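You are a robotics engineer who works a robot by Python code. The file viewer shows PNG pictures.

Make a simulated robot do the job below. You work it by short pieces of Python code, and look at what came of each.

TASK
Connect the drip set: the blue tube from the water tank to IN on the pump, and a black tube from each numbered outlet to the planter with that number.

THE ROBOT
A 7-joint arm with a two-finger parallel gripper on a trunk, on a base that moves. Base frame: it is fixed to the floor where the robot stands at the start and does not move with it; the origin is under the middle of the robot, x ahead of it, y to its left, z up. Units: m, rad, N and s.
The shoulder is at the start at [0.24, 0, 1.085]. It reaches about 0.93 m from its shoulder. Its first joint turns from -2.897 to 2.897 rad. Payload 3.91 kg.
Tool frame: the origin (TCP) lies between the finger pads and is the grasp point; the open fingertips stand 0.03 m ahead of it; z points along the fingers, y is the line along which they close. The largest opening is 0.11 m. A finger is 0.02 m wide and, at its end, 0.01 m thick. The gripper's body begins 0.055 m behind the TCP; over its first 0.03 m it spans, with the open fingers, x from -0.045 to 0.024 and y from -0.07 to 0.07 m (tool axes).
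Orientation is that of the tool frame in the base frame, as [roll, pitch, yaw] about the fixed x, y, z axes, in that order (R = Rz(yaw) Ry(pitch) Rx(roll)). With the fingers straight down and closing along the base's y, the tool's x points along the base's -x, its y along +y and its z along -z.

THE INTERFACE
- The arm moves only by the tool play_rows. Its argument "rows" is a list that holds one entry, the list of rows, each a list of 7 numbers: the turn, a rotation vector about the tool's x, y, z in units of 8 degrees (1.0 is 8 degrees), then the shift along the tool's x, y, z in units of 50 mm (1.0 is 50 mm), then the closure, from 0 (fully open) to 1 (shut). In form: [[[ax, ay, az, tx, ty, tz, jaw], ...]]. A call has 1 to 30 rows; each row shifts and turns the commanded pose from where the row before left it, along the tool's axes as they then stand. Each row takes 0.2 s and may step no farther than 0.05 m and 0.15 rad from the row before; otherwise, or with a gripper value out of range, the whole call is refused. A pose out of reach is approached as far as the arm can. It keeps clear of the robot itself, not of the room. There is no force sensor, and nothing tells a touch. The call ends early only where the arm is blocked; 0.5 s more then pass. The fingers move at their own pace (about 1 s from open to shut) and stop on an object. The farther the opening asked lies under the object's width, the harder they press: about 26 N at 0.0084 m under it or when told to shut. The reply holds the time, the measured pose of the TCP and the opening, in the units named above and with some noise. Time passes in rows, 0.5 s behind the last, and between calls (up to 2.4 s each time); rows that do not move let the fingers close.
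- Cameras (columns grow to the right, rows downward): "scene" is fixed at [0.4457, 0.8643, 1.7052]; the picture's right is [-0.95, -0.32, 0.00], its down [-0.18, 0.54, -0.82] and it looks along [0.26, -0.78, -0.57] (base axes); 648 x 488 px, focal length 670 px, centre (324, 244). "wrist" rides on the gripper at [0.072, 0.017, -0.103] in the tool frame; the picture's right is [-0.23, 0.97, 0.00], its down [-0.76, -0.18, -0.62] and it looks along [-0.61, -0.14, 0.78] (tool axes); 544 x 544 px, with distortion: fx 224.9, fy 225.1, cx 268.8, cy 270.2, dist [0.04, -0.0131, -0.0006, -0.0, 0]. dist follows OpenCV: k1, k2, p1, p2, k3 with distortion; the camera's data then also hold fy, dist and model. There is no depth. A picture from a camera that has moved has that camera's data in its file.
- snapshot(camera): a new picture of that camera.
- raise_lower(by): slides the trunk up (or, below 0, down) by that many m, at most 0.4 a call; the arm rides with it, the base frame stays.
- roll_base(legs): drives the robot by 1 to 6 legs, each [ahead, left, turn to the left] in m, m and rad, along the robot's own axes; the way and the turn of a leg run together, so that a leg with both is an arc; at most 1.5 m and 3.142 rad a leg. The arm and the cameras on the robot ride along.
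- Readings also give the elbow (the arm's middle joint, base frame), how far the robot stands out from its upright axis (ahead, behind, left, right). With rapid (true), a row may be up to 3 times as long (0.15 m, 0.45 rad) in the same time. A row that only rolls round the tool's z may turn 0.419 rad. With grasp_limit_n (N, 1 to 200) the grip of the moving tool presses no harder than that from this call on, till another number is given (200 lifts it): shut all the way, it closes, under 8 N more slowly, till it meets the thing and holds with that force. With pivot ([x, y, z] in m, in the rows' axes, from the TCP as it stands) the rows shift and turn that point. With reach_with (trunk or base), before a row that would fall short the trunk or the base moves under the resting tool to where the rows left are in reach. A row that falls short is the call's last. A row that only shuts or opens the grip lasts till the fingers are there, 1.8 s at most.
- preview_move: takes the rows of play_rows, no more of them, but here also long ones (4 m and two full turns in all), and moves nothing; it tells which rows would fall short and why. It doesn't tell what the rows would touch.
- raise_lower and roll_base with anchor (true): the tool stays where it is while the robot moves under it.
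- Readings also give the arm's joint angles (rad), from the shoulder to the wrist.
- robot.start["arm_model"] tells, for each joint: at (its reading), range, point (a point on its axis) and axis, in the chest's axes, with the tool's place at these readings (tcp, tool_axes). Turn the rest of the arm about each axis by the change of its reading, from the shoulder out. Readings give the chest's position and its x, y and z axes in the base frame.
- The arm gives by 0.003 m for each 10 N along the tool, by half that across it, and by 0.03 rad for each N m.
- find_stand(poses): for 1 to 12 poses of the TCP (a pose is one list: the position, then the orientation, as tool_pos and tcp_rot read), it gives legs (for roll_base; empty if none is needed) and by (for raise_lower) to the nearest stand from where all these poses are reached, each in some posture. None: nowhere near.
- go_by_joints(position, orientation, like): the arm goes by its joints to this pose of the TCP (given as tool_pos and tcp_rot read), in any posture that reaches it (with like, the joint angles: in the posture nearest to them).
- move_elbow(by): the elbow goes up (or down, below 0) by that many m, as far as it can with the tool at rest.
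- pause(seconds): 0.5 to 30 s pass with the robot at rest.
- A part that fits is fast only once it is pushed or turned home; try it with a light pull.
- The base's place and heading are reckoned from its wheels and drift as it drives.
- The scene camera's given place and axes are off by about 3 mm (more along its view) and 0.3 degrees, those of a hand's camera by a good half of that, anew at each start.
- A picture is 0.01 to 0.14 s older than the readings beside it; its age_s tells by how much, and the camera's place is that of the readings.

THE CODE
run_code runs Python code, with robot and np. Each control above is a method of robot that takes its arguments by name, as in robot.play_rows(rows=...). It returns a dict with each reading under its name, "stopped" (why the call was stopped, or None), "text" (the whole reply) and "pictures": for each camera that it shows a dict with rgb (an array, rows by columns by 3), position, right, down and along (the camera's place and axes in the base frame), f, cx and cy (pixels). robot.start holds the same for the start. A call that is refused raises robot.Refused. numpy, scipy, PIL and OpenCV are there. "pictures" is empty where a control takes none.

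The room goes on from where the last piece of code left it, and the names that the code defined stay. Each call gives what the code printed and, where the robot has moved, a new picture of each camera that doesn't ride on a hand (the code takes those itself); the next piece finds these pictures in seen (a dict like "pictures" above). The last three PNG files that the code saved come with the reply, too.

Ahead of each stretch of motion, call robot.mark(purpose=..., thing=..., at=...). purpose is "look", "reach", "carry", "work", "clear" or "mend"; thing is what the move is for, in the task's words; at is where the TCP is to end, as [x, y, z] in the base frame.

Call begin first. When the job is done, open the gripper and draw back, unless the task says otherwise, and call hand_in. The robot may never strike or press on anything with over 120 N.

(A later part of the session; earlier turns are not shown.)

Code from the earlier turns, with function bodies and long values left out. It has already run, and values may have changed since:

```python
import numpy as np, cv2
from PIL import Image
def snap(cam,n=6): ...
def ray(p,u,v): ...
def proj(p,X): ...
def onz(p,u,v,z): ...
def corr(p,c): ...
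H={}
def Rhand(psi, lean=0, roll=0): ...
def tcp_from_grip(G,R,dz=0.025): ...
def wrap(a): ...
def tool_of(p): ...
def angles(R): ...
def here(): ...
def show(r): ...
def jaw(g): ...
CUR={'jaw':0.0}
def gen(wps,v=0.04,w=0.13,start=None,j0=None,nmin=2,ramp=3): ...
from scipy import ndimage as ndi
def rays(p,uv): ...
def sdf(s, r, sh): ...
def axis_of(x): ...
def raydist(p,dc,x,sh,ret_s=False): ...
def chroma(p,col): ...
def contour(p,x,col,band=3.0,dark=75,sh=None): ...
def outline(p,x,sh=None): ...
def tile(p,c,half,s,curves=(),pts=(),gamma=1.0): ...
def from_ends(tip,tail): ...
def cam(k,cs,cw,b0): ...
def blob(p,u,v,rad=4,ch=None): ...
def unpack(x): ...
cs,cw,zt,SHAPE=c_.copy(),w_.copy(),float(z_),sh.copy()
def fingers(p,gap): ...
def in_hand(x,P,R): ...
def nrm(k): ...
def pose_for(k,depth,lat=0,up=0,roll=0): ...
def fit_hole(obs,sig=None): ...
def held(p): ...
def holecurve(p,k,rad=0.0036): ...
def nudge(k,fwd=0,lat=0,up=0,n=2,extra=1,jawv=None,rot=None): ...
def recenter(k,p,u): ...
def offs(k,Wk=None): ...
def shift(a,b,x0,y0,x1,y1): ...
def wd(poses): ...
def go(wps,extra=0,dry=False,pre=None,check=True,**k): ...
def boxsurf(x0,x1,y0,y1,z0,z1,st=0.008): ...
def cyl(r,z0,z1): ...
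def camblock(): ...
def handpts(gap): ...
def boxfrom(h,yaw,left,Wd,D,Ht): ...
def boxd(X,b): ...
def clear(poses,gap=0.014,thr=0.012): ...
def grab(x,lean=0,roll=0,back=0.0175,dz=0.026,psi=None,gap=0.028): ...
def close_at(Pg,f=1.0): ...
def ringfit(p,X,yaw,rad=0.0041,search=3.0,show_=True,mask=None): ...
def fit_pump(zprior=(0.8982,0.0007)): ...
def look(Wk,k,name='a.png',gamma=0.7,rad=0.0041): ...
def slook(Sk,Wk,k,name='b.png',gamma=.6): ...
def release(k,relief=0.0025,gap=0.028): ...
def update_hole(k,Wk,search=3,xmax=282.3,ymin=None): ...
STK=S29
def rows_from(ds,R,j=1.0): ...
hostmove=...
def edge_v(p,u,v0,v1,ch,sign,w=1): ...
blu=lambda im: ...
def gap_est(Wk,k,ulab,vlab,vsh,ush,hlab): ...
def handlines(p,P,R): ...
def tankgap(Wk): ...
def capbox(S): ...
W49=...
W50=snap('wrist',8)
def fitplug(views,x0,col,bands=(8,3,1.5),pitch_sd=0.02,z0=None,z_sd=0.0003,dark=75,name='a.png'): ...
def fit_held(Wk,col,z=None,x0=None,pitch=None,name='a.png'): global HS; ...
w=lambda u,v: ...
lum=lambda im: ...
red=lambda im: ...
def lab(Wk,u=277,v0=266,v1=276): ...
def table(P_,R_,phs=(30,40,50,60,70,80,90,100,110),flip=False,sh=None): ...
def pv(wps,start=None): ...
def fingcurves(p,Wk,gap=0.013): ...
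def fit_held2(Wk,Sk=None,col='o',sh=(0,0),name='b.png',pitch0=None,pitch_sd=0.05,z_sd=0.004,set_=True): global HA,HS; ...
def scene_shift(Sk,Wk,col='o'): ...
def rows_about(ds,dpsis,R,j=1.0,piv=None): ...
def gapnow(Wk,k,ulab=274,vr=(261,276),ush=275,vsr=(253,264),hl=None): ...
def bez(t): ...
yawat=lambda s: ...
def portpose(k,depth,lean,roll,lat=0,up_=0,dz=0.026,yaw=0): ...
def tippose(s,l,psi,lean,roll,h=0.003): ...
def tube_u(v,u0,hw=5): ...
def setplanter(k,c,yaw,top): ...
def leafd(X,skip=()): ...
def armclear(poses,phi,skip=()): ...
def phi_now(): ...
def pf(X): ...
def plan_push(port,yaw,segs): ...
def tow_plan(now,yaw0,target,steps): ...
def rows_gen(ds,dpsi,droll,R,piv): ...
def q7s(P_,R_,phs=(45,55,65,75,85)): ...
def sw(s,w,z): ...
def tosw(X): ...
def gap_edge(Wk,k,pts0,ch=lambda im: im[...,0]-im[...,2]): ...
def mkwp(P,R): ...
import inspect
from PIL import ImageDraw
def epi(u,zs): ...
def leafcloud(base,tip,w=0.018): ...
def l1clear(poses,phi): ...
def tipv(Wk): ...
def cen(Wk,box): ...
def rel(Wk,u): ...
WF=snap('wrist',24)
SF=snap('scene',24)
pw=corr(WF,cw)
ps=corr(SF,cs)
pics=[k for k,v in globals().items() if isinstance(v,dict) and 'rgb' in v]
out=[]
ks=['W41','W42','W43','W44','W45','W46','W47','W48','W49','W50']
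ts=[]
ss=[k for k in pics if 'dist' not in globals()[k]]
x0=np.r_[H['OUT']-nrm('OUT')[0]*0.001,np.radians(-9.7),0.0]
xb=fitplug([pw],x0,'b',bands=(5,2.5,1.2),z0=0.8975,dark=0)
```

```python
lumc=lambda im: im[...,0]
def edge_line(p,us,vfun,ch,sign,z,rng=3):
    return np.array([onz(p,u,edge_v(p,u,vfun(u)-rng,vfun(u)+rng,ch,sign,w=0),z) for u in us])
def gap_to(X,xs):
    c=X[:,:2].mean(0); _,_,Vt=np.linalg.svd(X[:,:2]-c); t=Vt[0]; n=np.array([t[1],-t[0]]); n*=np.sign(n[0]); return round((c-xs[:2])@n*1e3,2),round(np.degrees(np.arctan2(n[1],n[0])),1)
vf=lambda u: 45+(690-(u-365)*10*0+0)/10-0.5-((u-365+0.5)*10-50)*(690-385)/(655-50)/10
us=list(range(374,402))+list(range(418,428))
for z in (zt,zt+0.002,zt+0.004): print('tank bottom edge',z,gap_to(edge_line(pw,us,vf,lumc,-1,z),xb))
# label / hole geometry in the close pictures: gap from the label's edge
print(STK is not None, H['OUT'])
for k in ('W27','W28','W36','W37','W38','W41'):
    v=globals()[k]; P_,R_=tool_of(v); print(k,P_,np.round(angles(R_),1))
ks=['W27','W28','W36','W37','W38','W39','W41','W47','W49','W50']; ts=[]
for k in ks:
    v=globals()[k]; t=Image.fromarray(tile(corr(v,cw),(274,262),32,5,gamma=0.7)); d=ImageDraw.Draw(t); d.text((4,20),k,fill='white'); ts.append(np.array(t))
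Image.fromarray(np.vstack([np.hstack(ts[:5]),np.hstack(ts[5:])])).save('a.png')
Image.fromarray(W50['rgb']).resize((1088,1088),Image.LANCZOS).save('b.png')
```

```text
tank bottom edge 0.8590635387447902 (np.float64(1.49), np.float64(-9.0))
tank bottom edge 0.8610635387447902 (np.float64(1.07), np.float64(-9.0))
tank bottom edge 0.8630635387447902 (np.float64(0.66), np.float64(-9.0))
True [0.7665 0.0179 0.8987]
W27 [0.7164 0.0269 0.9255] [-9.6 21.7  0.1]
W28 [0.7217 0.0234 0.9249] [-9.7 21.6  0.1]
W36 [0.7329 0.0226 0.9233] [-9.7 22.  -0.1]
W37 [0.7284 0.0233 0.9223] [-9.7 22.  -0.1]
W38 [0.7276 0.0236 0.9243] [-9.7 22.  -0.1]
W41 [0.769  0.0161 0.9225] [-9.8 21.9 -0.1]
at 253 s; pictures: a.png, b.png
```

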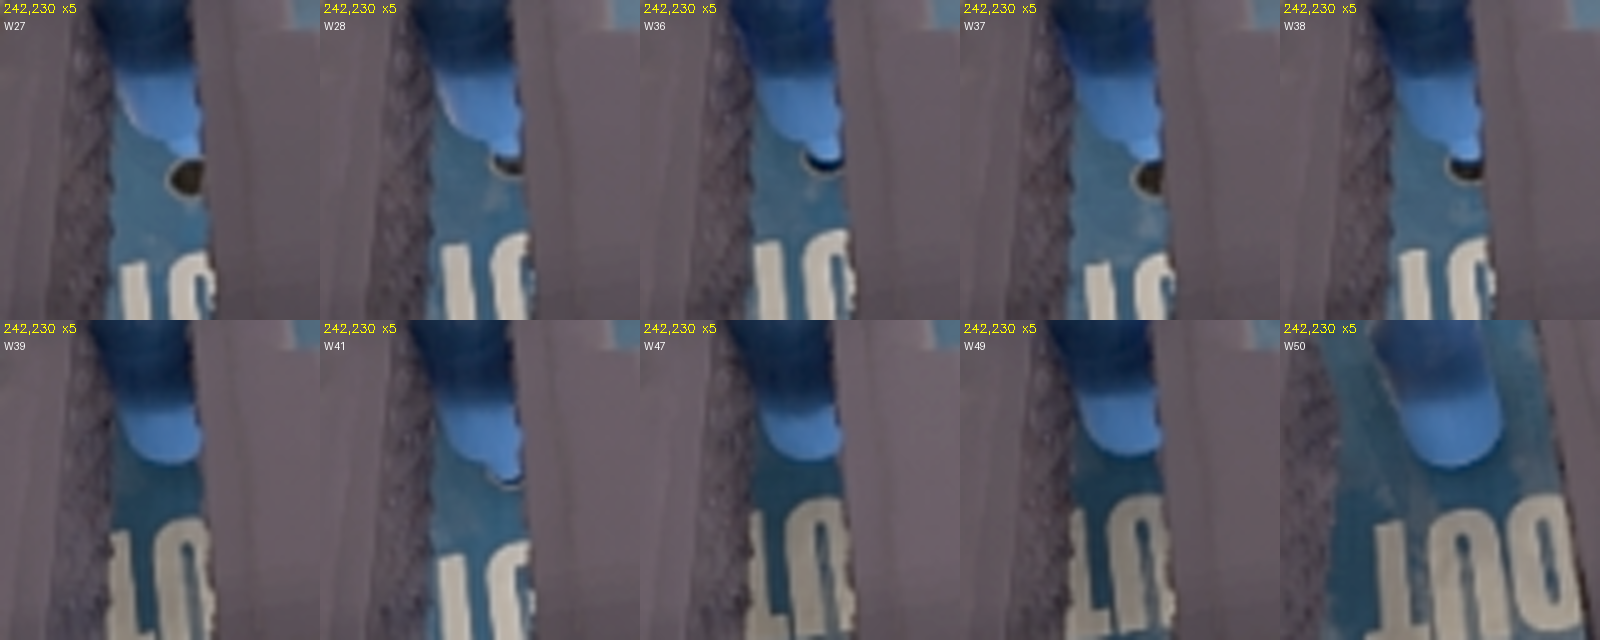

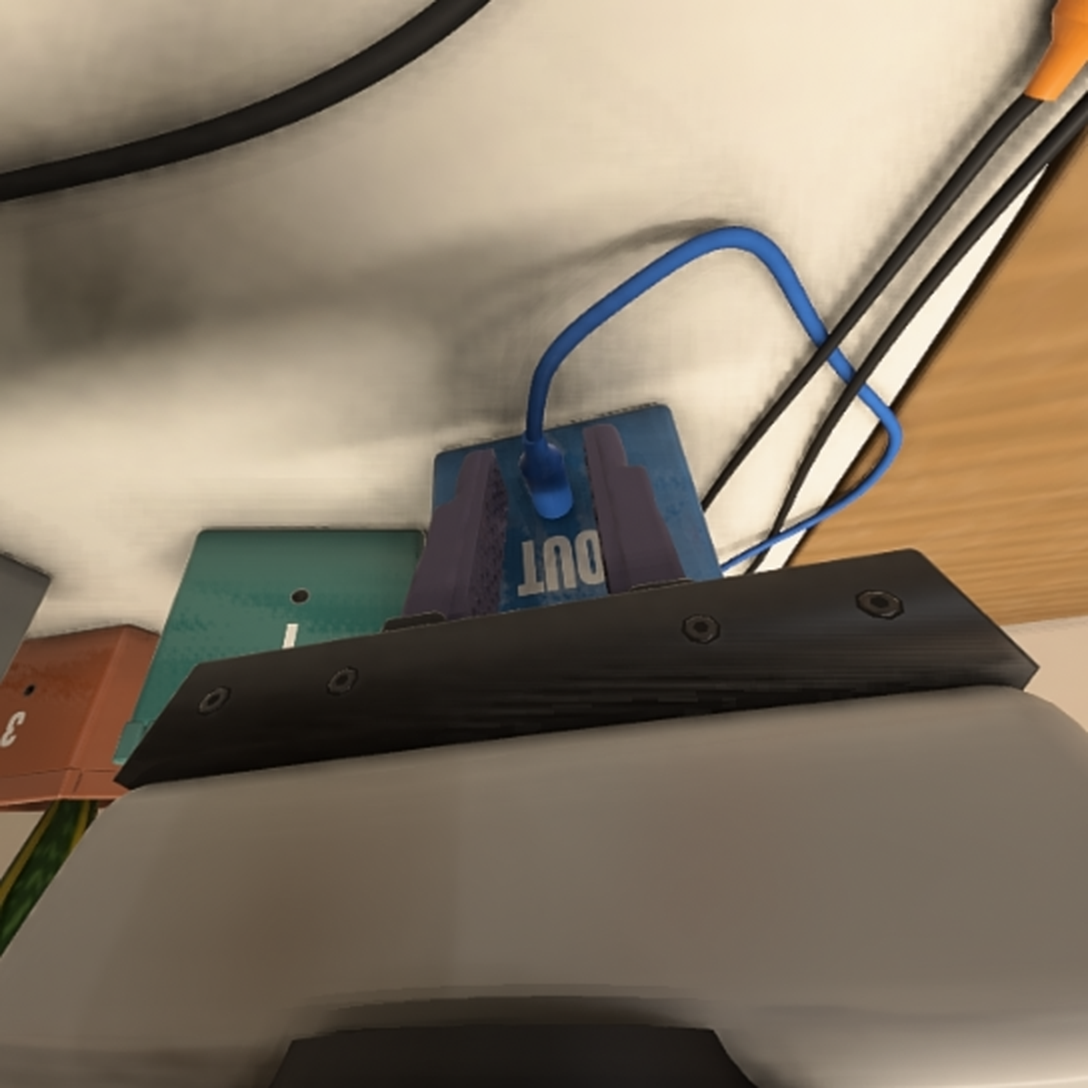

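```python
Image.fromarray(np.hstack([tile(pw,u,16,15,gamma=0.8) for u in [(330,163),(203,137),(230,235)]])).save('a.png')
P50,R50=tool_of(W50); print(P50,angles(R50)); print('in hand',in_hand(xb,P50,R50))
table(P50,R50,phs=(20,30,40,50,60,70,80,90,100,110,120))
clear([(P50,R50)],gap=0.028,thr=0.03)
print(phi_now()); table(*here(),phs=(70,80,90))
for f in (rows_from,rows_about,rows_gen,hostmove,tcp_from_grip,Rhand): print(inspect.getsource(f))
```

```text
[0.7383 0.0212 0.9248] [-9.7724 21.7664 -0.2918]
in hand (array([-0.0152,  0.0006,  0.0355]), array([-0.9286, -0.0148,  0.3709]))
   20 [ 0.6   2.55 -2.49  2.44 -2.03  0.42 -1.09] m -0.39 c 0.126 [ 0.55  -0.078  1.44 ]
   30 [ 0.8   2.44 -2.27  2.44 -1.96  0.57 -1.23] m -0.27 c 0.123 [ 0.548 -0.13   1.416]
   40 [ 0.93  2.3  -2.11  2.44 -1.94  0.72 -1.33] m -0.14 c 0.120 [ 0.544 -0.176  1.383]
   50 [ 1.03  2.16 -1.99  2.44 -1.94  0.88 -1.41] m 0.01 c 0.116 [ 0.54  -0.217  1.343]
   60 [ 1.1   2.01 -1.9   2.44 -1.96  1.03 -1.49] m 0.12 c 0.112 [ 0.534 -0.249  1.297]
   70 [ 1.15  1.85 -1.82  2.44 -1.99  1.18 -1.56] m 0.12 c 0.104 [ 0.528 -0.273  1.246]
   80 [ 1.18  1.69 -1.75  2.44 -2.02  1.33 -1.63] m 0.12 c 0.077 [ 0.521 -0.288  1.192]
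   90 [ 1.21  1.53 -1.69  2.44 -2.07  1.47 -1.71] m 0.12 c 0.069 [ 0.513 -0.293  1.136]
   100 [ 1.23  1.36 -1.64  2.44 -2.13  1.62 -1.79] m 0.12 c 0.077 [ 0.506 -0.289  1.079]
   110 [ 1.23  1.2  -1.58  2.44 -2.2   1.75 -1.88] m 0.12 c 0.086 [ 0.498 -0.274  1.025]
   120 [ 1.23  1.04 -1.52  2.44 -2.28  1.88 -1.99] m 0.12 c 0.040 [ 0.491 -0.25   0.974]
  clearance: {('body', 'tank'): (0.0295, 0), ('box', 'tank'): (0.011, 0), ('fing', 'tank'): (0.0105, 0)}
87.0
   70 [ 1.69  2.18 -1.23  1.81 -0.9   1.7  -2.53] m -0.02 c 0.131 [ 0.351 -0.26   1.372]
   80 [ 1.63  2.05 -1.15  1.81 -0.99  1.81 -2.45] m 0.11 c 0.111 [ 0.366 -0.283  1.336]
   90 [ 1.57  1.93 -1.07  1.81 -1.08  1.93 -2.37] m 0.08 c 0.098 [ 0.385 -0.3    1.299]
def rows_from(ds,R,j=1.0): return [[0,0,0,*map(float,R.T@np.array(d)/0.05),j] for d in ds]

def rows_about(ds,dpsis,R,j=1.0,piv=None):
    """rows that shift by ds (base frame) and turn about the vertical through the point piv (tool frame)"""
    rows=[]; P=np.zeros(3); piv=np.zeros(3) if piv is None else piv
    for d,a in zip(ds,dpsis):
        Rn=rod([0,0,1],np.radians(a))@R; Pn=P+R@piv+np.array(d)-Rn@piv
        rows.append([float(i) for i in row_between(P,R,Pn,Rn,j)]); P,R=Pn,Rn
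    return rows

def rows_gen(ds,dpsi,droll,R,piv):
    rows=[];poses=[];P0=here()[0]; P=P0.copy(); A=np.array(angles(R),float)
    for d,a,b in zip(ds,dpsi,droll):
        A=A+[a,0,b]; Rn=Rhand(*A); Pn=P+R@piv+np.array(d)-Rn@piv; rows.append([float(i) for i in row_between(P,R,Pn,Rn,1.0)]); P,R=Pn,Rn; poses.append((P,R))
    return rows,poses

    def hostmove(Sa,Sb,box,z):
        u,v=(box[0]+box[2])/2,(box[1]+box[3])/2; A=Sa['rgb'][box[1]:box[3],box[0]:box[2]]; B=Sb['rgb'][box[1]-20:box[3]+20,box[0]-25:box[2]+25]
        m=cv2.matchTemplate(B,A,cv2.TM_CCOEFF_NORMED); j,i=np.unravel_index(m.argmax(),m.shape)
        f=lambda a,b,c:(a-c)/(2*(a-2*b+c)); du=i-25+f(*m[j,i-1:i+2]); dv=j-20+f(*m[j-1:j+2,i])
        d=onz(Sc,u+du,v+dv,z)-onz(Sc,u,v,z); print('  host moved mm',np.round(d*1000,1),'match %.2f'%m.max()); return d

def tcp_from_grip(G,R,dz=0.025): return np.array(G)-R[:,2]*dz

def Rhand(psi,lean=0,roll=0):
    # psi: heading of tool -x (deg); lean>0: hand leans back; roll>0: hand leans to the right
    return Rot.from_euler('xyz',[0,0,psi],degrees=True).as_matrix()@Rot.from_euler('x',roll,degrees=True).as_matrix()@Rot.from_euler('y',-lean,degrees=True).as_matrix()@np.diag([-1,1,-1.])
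at 253 s; pictures: a.png
```

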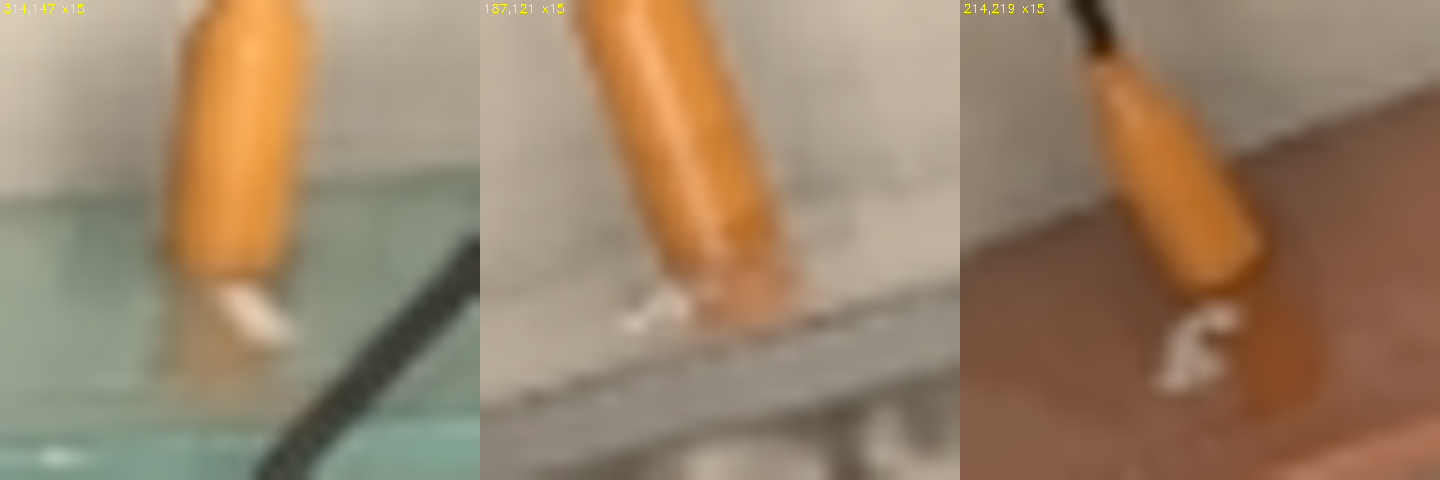

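```python
xbt=np.r_[0.5*(xb[:3]+H['OUT']-nrm('OUT')[0]*0.0012),np.radians(-9.5),0.0]; xbt[2]=0.8978
print(CUR['psi'],xbt)
Pg,Ag=grab(xbt,22,0,back=0.0178,dz=0.0245); Rg=Rhand(*Ag); jo=jaw(0.028); print(Pg,Ag)
wps=[(np.array([0.695,-0.09,1.15]),(-15,7,0),jaw(0.07)),(np.array([0.705,0.005,1.03]),(-10.5,18,0),jaw(0.035)),(Pg-Rg[:,2]*0.032,Ag,jo)]
rows,poses=go(wps,v=0.04,dry=True); clear(poses,gap=0.07,thr=0.03); print(armclear(poses,87),l1clear(poses,87)); clear([(Pg,Rg)],gap=0.028,thr=0.03)
```

```text
-20.0 [ 0.7652  0.0175  0.8978 -0.1658  0.    ]
[0.7386 0.022  0.9205] (np.float64(-9.5), 22, 0)
13 rows every row is in reach [0.494, 0.477, 0.451, 0.421, 0.392, 0.365, 0.34, 0.319, 0.301, 0.292, 0.293, 0.296, 0.298]
  clearance: {('box', 'tank'): (0.0231, 12), ('fing', 'tank'): (0.0221, 12)}
[0.228 0.223 0.214 0.202 0.189 0.175 0.16  0.143 0.125 0.106 0.088 0.08
 0.077] (array([0.182, 0.172, 0.158, 0.14 , 0.125, 0.114, 0.112, 0.119, 0.127,
       0.134, 0.137, 0.138, 0.138]), array([0.299, 0.288, 0.27 , 0.25 , 0.234, 0.221, 0.211, 0.203, 0.194,
       0.183, 0.172, 0.166, 0.164]))
  clearance: {('body', 'tank'): (0.0294, 0), ('box', 'tank'): (0.0111, 0), ('fing', 'tank'): (0.0102, 0)}
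at 253 s; pictures: scene
```

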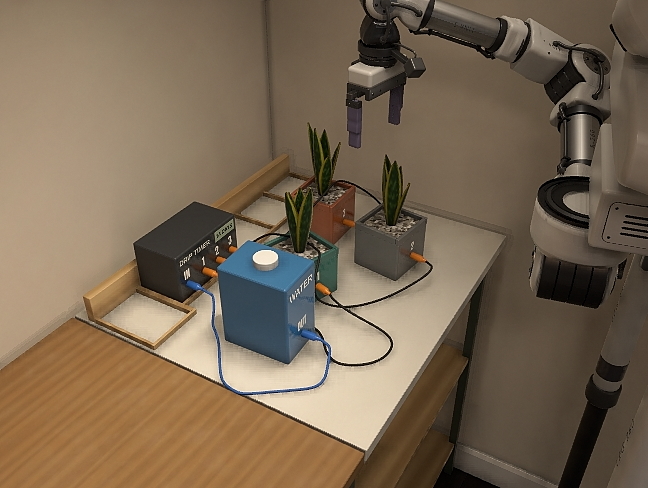

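```python
robot.mark(purpose='mend',thing='blue tube plug at the water tank, 1 mm short of home',at=[float(v) for v in Pg])
r=go(wps,v=0.04)
Wa=snap('wrist',6); pa=corr(Wa,cw)
Image.fromarray(Wa['rgb']).resize((1088,1088),Image.LANCZOS).save('b.png')
Image.fromarray(np.hstack([tile(pa,(272,228),36,10,gamma=0.7),tile(pa,(272,228),36,10,[outline(pa,xbt)],gamma=0.7)])).save('a.png')
```

```text
t 256.4 stop None | P [0.7271 0.0261 0.9492] ang [-9.67 21.86  0.1 ] read [0.7282, 0.0266, 0.9499] gap 0.0289 
  q [1.185, 1.803, -1.709, 2.484, -1.93, 1.278, -1.583] elbow [0.5169, -0.2798, 1.2312] chest [0.2544, 0.0299, 1.1555]
  n 13 err mm [ 0.3277  2.1496 -1.0146] deg [ 0.1244  0.1257 -0.1682]
at 256 s; pictures: scene, b.png, a.png
```

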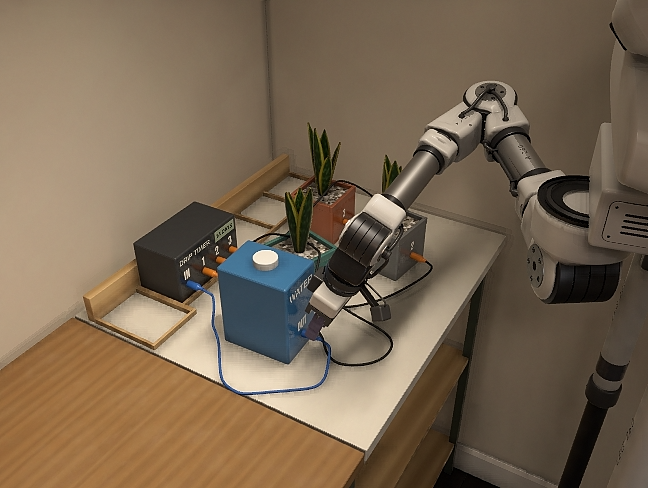

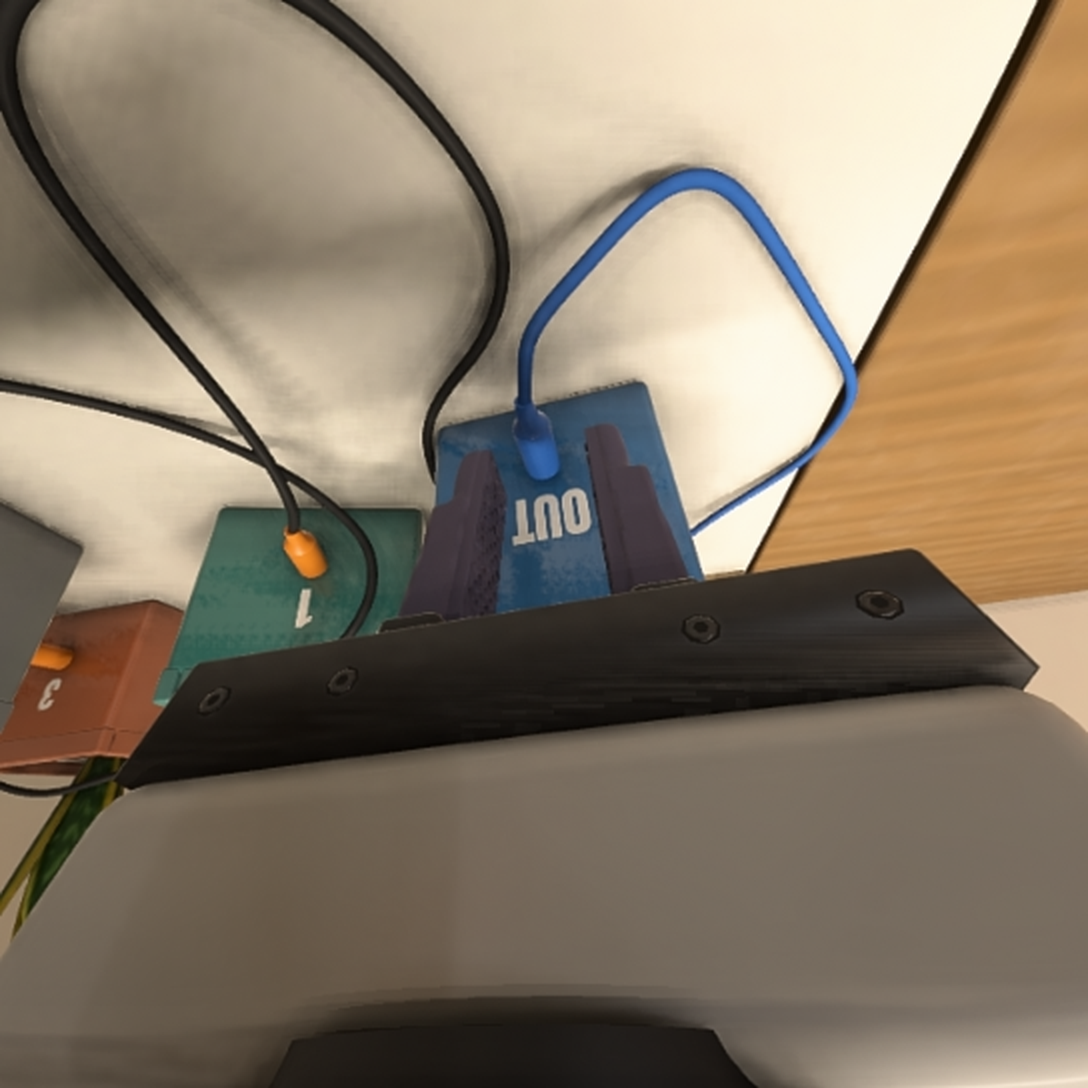

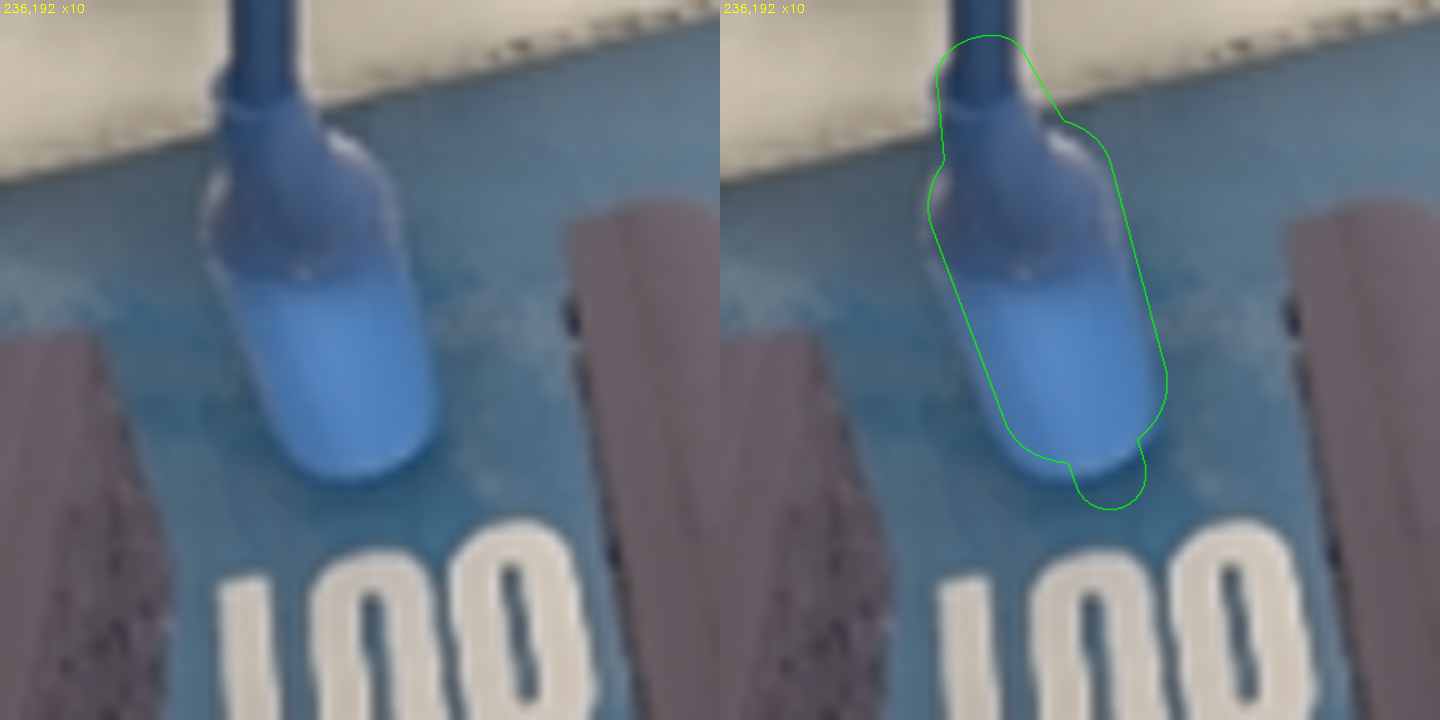

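```python
c0=proj(pa,xbt[:3]-axis_of(xbt)*0.012)[0]; o_,d_=ray(pa,c0[0]-0.9,c0[1]+1.7); C=xbt[:3]-axis_of(xbt)*0.012; dl=o_+d_*((C-o_)@d_)-C; print(dl*1e3)
xb2=xbt.copy(); xb2[:3]+=dl
Pg,Ag=grab(xb2,22,0,back=0.0178,dz=0.0245); Rg=Rhand(*Ag)
r=go([(Pg,Ag,jo)],v=0.017,w=0.1)
Wb=snap('wrist',6); pb=corr(Wb,cw)
Image.fromarray(np.hstack([tile(pb,(272,245),36,10,gamma=0.7),tile(pb,(272,245),36,10,[outline(pb,xb2)],gamma=0.7)])).save('a.png')
Image.fromarray(np.hstack([tile(corr(v,cw),(272,245),36,10,gamma=0.7) for v in (W49,W50)])).save('b.png')
print(in_hand(xb2,*tool_of(Wb)))
```

```text
[ 0.5064 -1.0365  0.8957]
t 257.7 stop None | P [0.7402 0.021  0.9208] ang [-9.26 21.89 -0.05] read [0.7385, 0.023, 0.9221] gap 0.0289 
  q [1.164, 1.765, -1.796, 2.44, -2.014, 1.244, -1.597] elbow [0.5238, -0.2836, 1.2175] chest [0.2544, 0.0299, 1.1555]
  n 5 err mm [ 1.0584  0.0034 -0.6309] deg [-0.0304  0.1172  0.2414]
(array([-0.0158, -0.0003,  0.0302]), array([-0.9279, -0.0042,  0.3728]))
at 258 s; pictures: scene, a.png, b.png
```

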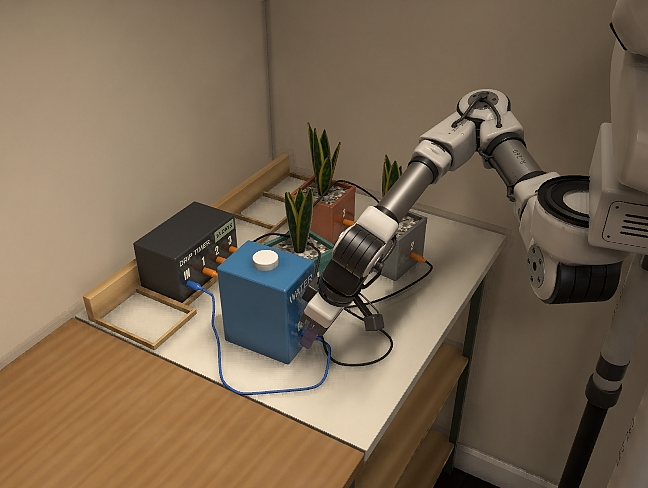

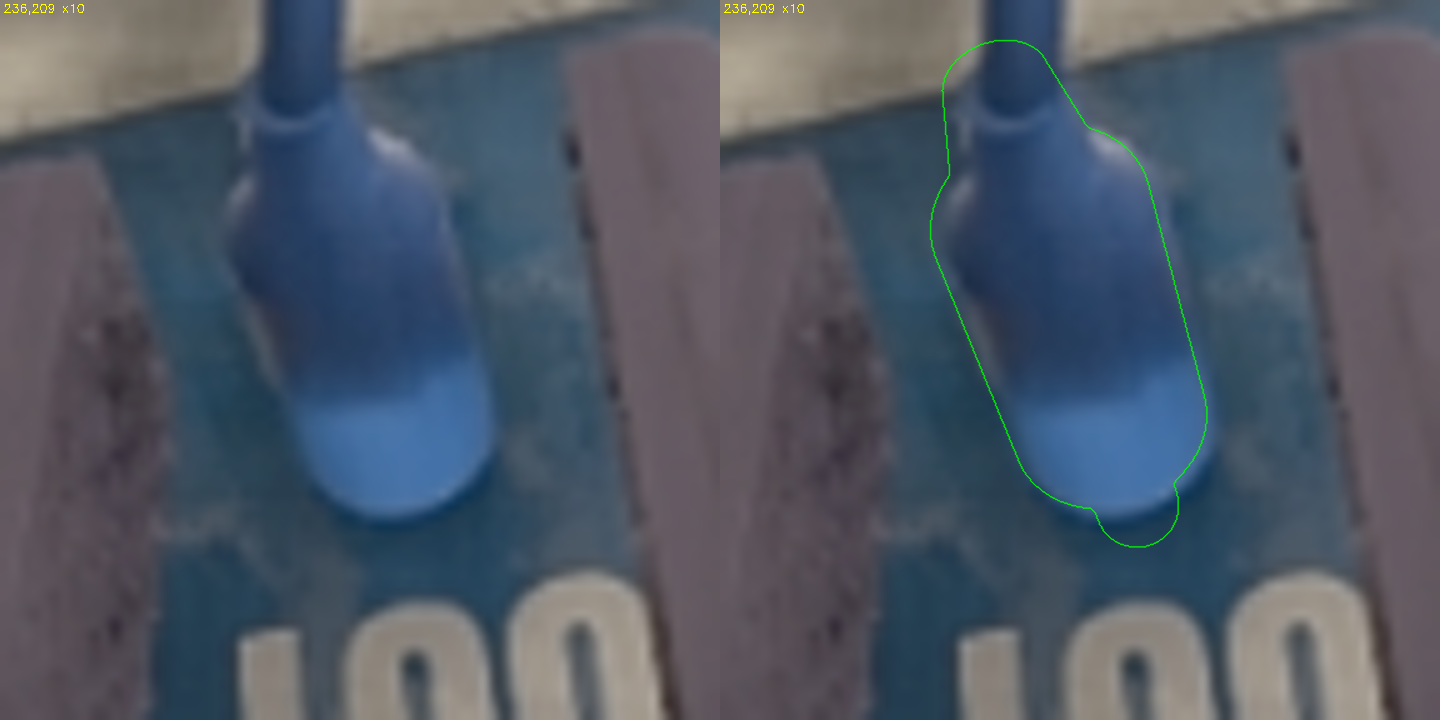

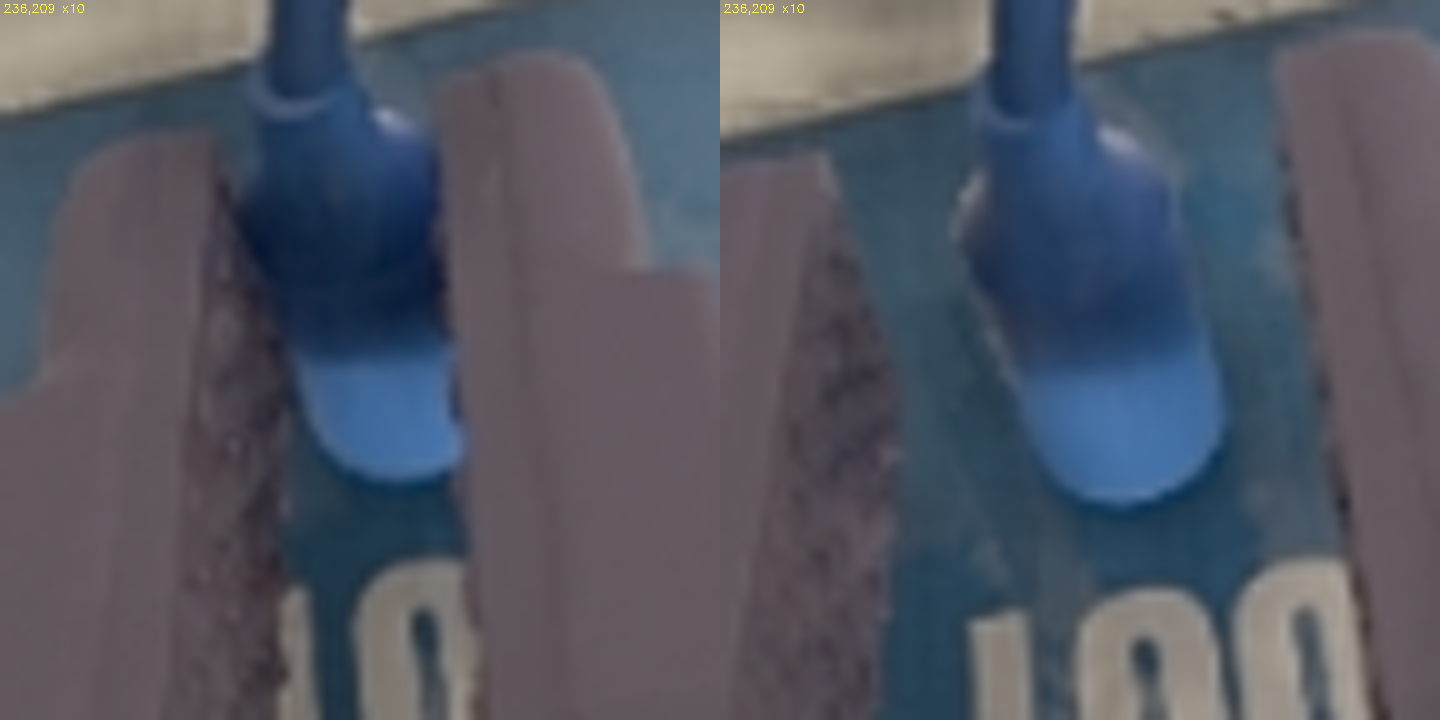

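```python
def labgap(Wk):
    p=corr(Wk,cw); im=p['rgb'].astype(float)
    vl=min(edge_v(p,u,260,276,lambda im: im[...,0],1,w=0) for u in (276,277,278,279)); vs=max(edge_v(p,u,252,vl-3,lambda im: im[...,2],-1,w=0) for u in (273,274,275,276)); return round(vs,2),round(vl,2),round(vl-vs,2)
print([(k,labgap(globals()[k])) for k in ('W39','W42','W43','W44','W45','W46','W47','W48','W49','W50','Wb')])
S_t0=snap('scene',6)
HS=np.array([-0.0163,0.0004,0.0305]); HA=np.array([-np.cos(np.radians(22)),0,np.sin(np.radians(22))])
r=robot.play_rows(rows=[[[0,0,0,0,0.0003/0.05,0,jo],[0,0,0,0,0,0,1.0]]]); CUR['jaw']=1.0; show(r)
Wc=snap('wrist',6); print('gripped',labgap(Wc),r['finger_gap'])
P,R=here(); n,l=nrm('OUT')
dr=[0,3,3,-4,-4,-4,3,3]; ds=[n*d for d in (0.0015,0.001,0.001,0.0008,0.0008,0.0006,0.0005,0.0003)]
rows,poses=rows_gen(ds,[0]*8,dr,R,HS); clear(poses,thr=0.02); print(robot.preview_move(rows=[rows])['text'])
r=robot.play_rows(rows=[rows+[[0,0,0,0,0,0,1.0]]]); show(r)
Wd=snap('wrist',6); S_t1=snap('scene',6); print('pressed',labgap(Wd)); hostmove(S_t0,S_t1,(235,243,290,290),1.027)
Image.fromarray(np.hstack([tile(corr(v,cw),(272,250),30,12,gamma=0.7) for v in (Wc,Wd)])).save('a.png')
```

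```text
[('W39', (np.float64(258.3), np.float64(269.35), np.float64(11.05))), ('W42', (np.float64(258.15), np.float64(265.55), np.float64(7.4))), ('W43', (np.float64(257.75), np.float64(266.45), np.float64(8.7))), ('W44', (np.float64(257.75), np.float64(266.3), np.float64(8.55))), ('W45', (np.float64(256.75), np.float64(265.4), np.float64(8.65))), ('W46', (np.float64(256.6), np.float64(265.5), np.float64(8.9))), ('W47', (np.float64(257.5), np.float64(265.2), np.float64(7.7))), ('W48', (np.float64(256.6), np.float64(264.35), np.float64(7.75))), ('W49', (np.float64(256.5), np.float64(264.5), np.float64(8.0))), ('W50', (np.float64(258.75), np.float64(267.45), np.float64(8.7))), ('Wb', (np.float64(260.15), np.float64(268.75), np.float64(8.6)))]
t 258.6 stop None | P [0.74   0.0206 0.9208] ang [-9.34 21.89 -0.1 ] read [0.7384, 0.0226, 0.9221] gap 0.0125 
  q [1.164, 1.766, -1.796, 2.44, -2.016, 1.244, -1.595] elbow [0.5238, -0.2836, 1.2175] chest [0.2544, 0.0298, 1.1555]
gripped (np.float64(259.9), np.float64(268.65), np.float64(8.75)) 0.0125
  clearance: {('box', 'tank'): (0.0028, 7), ('fing', 'tank'): (0.0021, 7)}
every row is in reach
t 260.7 stop None | P [0.7444 0.02   0.9214] ang [-9.35 21.75  0.19] read [0.7449, 0.0213, 0.9217] gap 0.0125 
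  q [1.162, 1.756, -1.794, 2.421, -2.011, 1.243, -1.611] elbow [0.5267, -0.2811, 1.2138] chest [0.2538, 0.0298, 1.1568]
pressed (np.float64(259.75), np.float64(268.2), np.float64(8.45))
  host moved mm [ 3.9 -0.   0. ] match 0.92
at 261 s; pictures: scene, a.png
```

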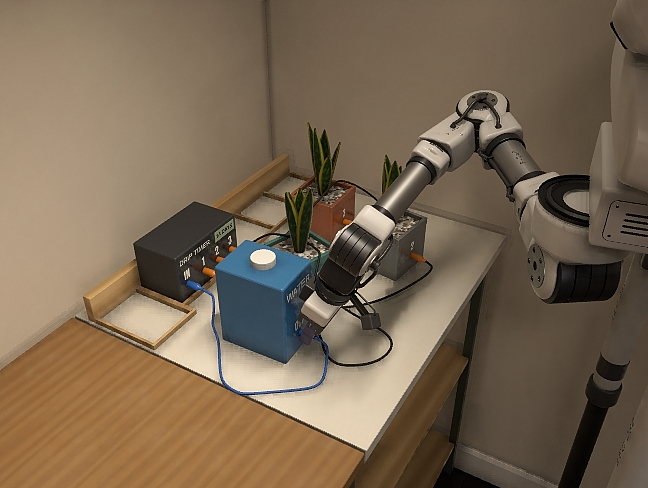

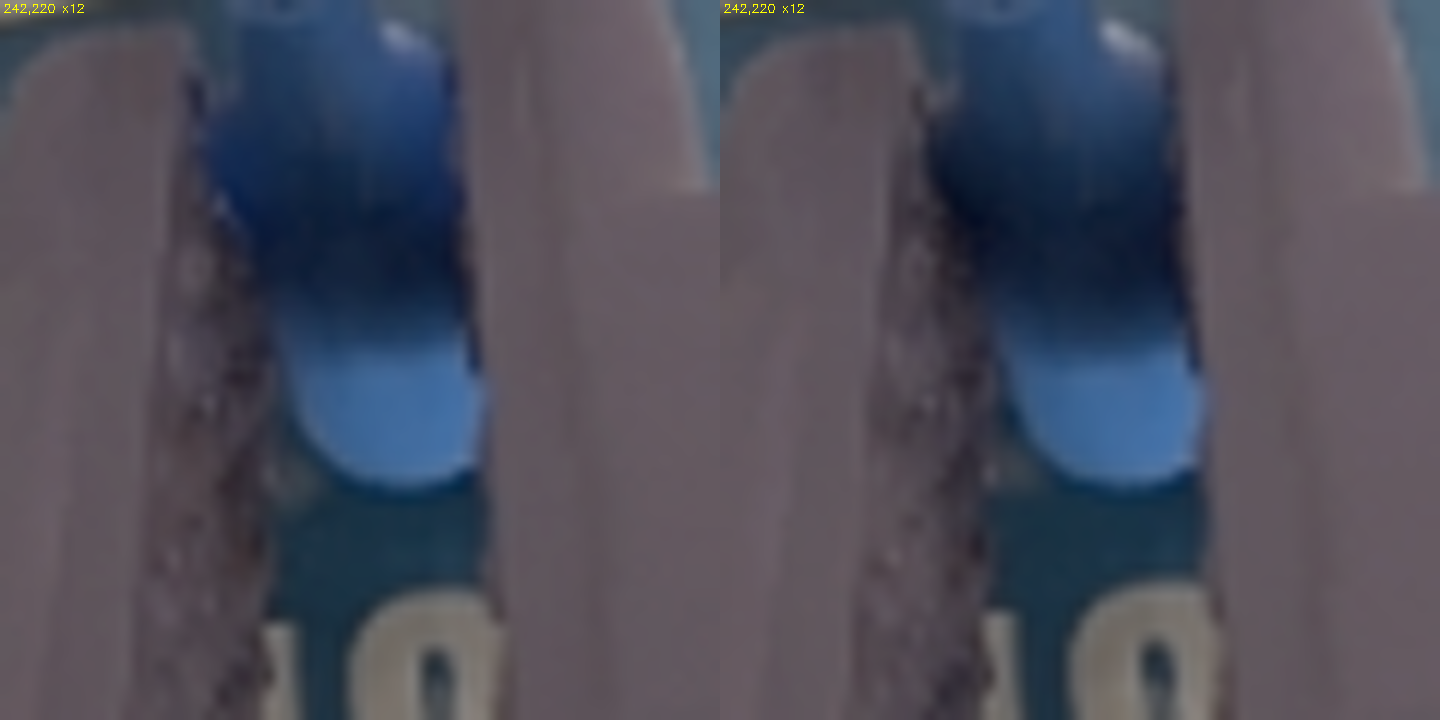

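```python
P,R=here(); n,l=nrm('OUT')
dr=[5,5,-7,-7,-6,7,7,6,-5,-5]; ds=[n*0.00015]*10
rows,poses=rows_gen(ds,[0]*10,dr,R,HS); print(robot.preview_move(rows=[rows])['text'],armclear(poses,80).min())
r=robot.play_rows(rows=[rows+[[0,0,0,0,0,0,1.0]]]); show(r)
We=snap('wrist',6); S_t2=snap('scene',6); print('pressed',labgap(We)); hostmove(S_t0,S_t2,(235,243,290,290),1.027)
Image.fromarray(np.hstack([tile(corr(v,cw),(272,250),30,12,gamma=0.7) for v in (Wd,We)])).save('a.png')
```

```text
every row is in reach 0.045
t 263.1 stop None | P [0.7456 0.0196 0.921 ] ang [-9.29 21.57  0.32] read [0.7474, 0.0221, 0.9225] gap 0.0125 
  q [1.162, 1.77, -1.789, 2.417, -1.993, 1.23, -1.618] elbow [0.5258, -0.2835, 1.2166] chest [0.2541, 0.03, 1.1553]
pressed (np.float64(259.65), np.float64(267.4), np.float64(7.75))
  host moved mm [ 5.  -0.2  0. ] match 0.92
at 263 s; pictures: scene, a.png
```

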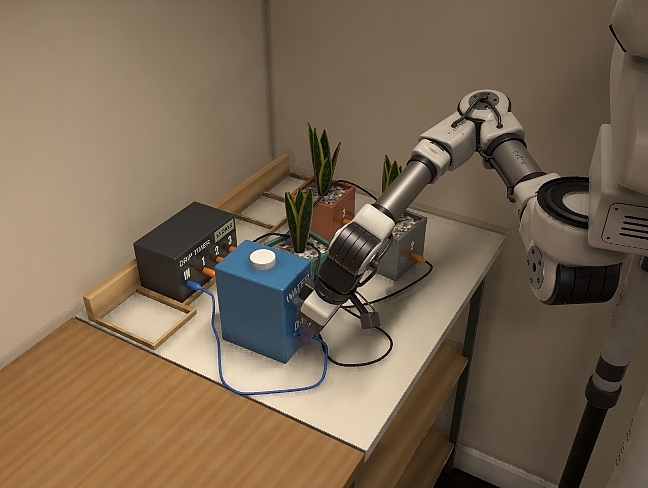

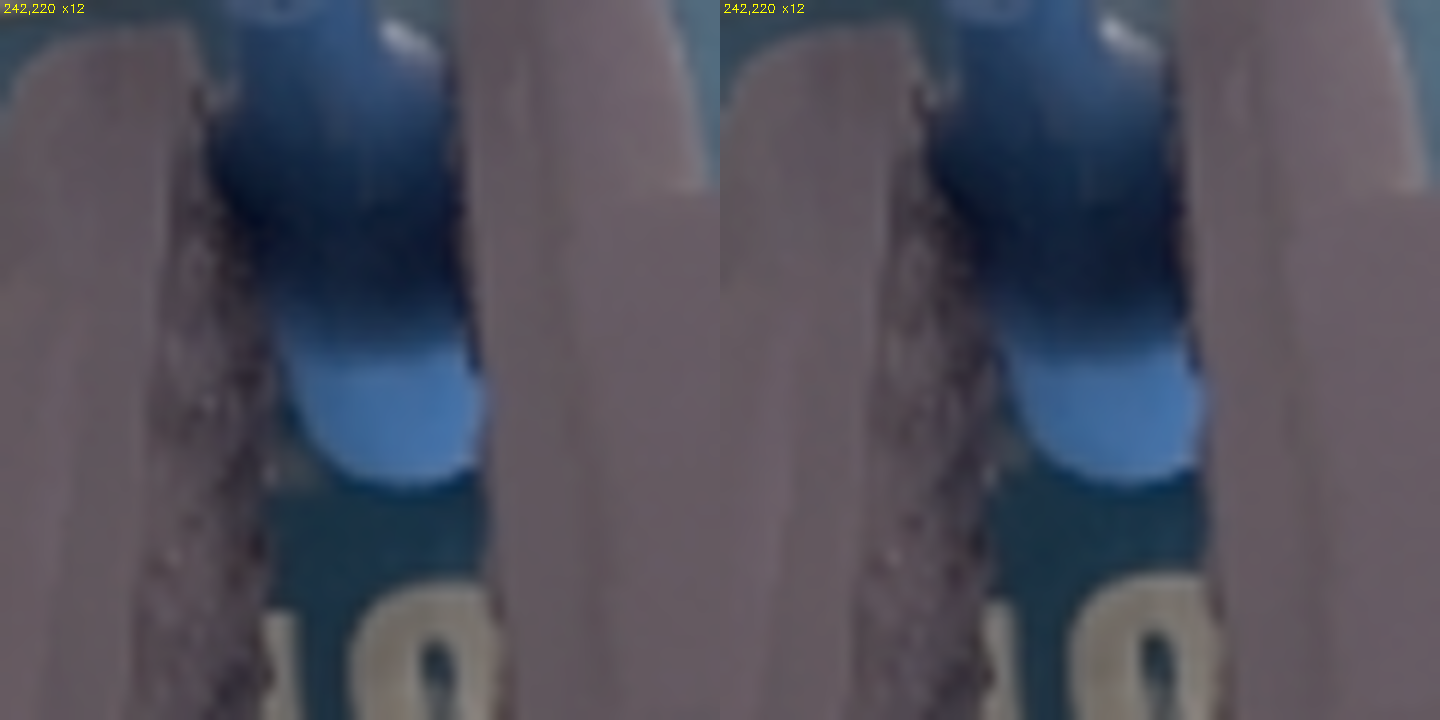

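```python
P,R=here(); n,l=nrm('OUT')
dr=[4.5,4.5,-6,-6,-6,4.5,4.5]; ds=[n*0.00012]*7
rows,poses=rows_gen(ds,[0]*7,dr,R,HS)
r=robot.play_rows(rows=[rows+[[0,0,0,0,0,0,1.0]]]); show(r)
Wf=snap('wrist',8); S_t3=snap('scene',6); print('pressed',labgap(Wf)); hostmove(S_t0,S_t3,(235,243,290,290),1.027)
def labshift(Wa_,Wb_):
    def sh(box,ch):
        a=ch(Wa_['rgb'].astype(float))[box[1]:box[3],box[0]:box[2]]; b=ch(Wb_['rgb'].astype(float))[box[1]:box[3],box[0]:box[2]]
        a=ndi.gaussian_filter(a,1); b=ndi.gaussian_filter(b,1); gy,gx=np.gradient((a+b)/2); A=np.c_[gx.ravel(),gy.ravel(),a.ravel(),np.ones(a.size)]
        return np.linalg.lstsq(A,(a-b).ravel(),rcond=None)[0][:2]
    return np.round(sh((270,263,281,284),lambda im:im[...,0]),2),np.round(sh((269,254,280,264),lambda im:im[...,2]),2)
print(labshift(Wc,Wd),labshift(Wd,We),labshift(We,Wf))
```

```text
t 264.8 stop None | P [0.7485 0.02   0.9212] ang [-9.11 21.86 -0.06] read [0.7483, 0.0212, 0.9222] gap 0.0125 
  q [1.159, 1.765, -1.789, 2.416, -2.004, 1.239, -1.616] elbow [0.5265, -0.2807, 1.2123] chest [0.254, 0.0298, 1.1554]
pressed (np.float64(259.6), np.float64(267.4), np.float64(7.8))
  host moved mm [ 6.  -0.4  0. ] match 0.94
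(array([ 0.14, -0.83]), array([ 0.34, -0.06])) (array([-0.08, -0.9 ]), array([ 0.07, -0.15])) (array([-0.25,  0.13]), array([-0.26, -0.09]))
at 265 s; pictures: scene
```

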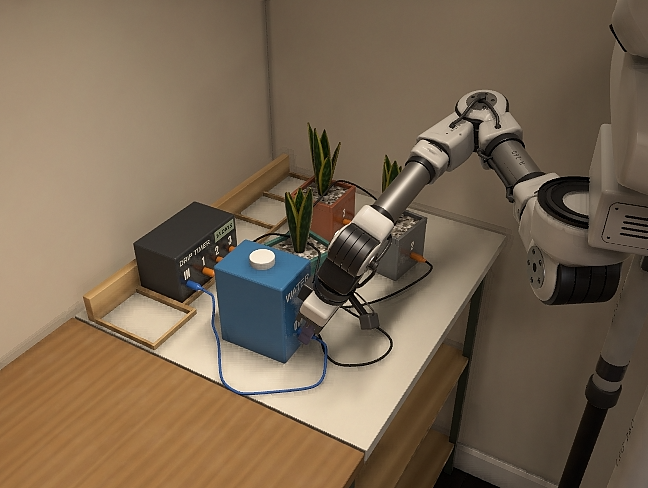

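```python
robot.mark(purpose='work',thing='blue tube plug in the water tank',at=[float(v) for v in here()[0]])
r=nudge('OUT',-0.003,n=2)
Wg=snap('wrist',8); S_t4=snap('scene',6); print('pulled',labgap(Wg),labshift(Wf,Wg)); hostmove(S_t0,S_t4,(235,243,290,290),1.027)
```

```text
t 265.4 stop None | P [0.7477 0.0194 0.9228] ang [-9.02 21.99  0.08] read [0.7483, 0.021, 0.9222] gap 0.0125 
  q [1.164, 1.766, -1.789, 2.419, -2.004, 1.236, -1.62] elbow [0.5257, -0.2804, 1.2158] chest [0.2545, 0.0313, 1.1542]
  asked [-3.  0.  0.] moved [-0.76 -0.75  1.58] rot [ 0.12 -0.14  0.09]
pulled (np.float64(259.6), np.float64(267.45), np.float64(7.85)) (array([ 0.21, -0.05]), array([ 0.15, -0.04]))
  host moved mm [ 6.  -0.4  0. ] match 0.94
at 265 s; pictures: scene
```

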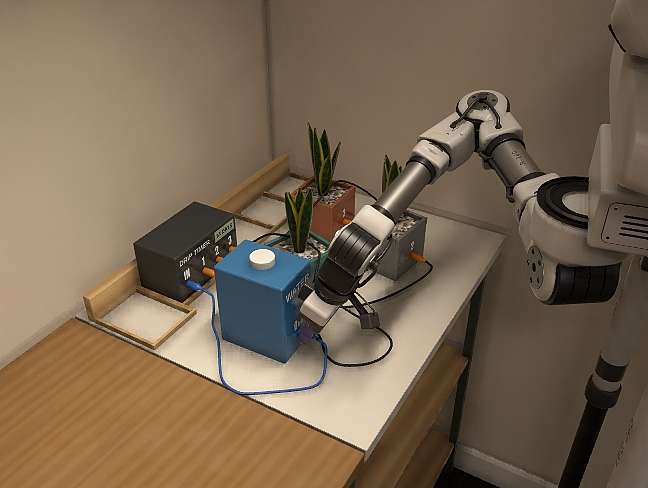

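```python
P,R=here(); Pend=np.array([0.72,-0.02,1.19]); jo=jaw(0.028)
mk=lambda P,R:[(P-R[:,2]*0.035,(-9.3,22,0),jo),(np.array([0.712,0.015,1.04]),(-11,17,0),jaw(0.06)),(np.array([0.712,0.0,1.125]),(-16,8,0),jaw(0.095)),(Pend,(-20,0,0),0.0)]
rows,poses=go(mk(P,R),v=0.035,dry=True); clear(poses[3:],gap=0.11,thr=0.035); table(*poses[-1],phs=(70,80,90))
robot.mark(purpose='clear',thing='blue tube plug in the water tank',at=[float(v) for v in Pend])
r=release('OUT',relief=0.0012,gap=0.028)
Wh=snap('wrist',8); print('released',labgap(Wh))
assert labgap(Wh)[2]<8.25
r=go(mk(*here()),v=0.035)
WG=snap('wrist',16); SG=snap('scene',16); pg=corr(WG,cw)
Image.fromarray(WG['rgb']).resize((1088,1088),Image.LANCZOS).save('a.png')
Image.fromarray(np.hstack([tile(pg,proj(pg,X)[0],20,12,gamma=0.85) for X in (H['OUT']+[0.006,0,0],H['h1'],H['h2'])])).save('b.png')
Image.fromarray(SG['rgb']).crop((120,110,480,410)).resize((1440,1200),Image.LANCZOS).save('c.png')
```

```text
11 rows every row is in reach [0.318, 0.309, 0.3, 0.299, 0.31, 0.331, 0.357, 0.386, 0.415, 0.433, 0.44]
  clearance: {('fing', 'tank'): (0.0311, 0)}
   70 [ 1.36  2.13 -1.2   2.03 -0.91  1.61 -2.  ] m 0.03 c 0.155 [ 0.447 -0.255  1.358]
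   80 [ 1.3   1.99 -1.14  2.03 -0.99  1.73 -1.92] m 0.17 c 0.144 [ 0.471 -0.271  1.317]
   90 [ 1.23  1.86 -1.07  2.03 -1.07  1.86 -1.84] m 0.15 c 0.141 [ 0.498 -0.279  1.276]
t 266.3 stop None | P [0.7463 0.0194 0.9235] ang [-9.49 21.93  0.09] read [0.7466, 0.0204, 0.9231] gap 0.0277 
  q [1.164, 1.766, -1.787, 2.421, -2.002, 1.241, -1.611] elbow [0.5275, -0.2838, 1.2173] chest [0.254, 0.0311, 1.1543]
released (np.float64(258.6), np.float64(266.4), np.float64(7.8))
t 268.9 stop None | P [ 0.7182 -0.0192  1.1898] ang [-19.66   0.02   0.17] read [0.7204, -0.0201, 1.1907] gap 0.1091 
  q [1.281, 1.967, -1.121, 2.028, -1.007, 1.759, -1.904] elbow [0.479, -0.2726, 1.308] chest [0.2532, 0.0306, 1.1548]
  n 11 err mm [-1.7698  0.8225 -0.183 ] deg [ 0.1581 -0.0734  0.3426]
at 269 s; pictures: scene, a.png, b.png, c.png
```

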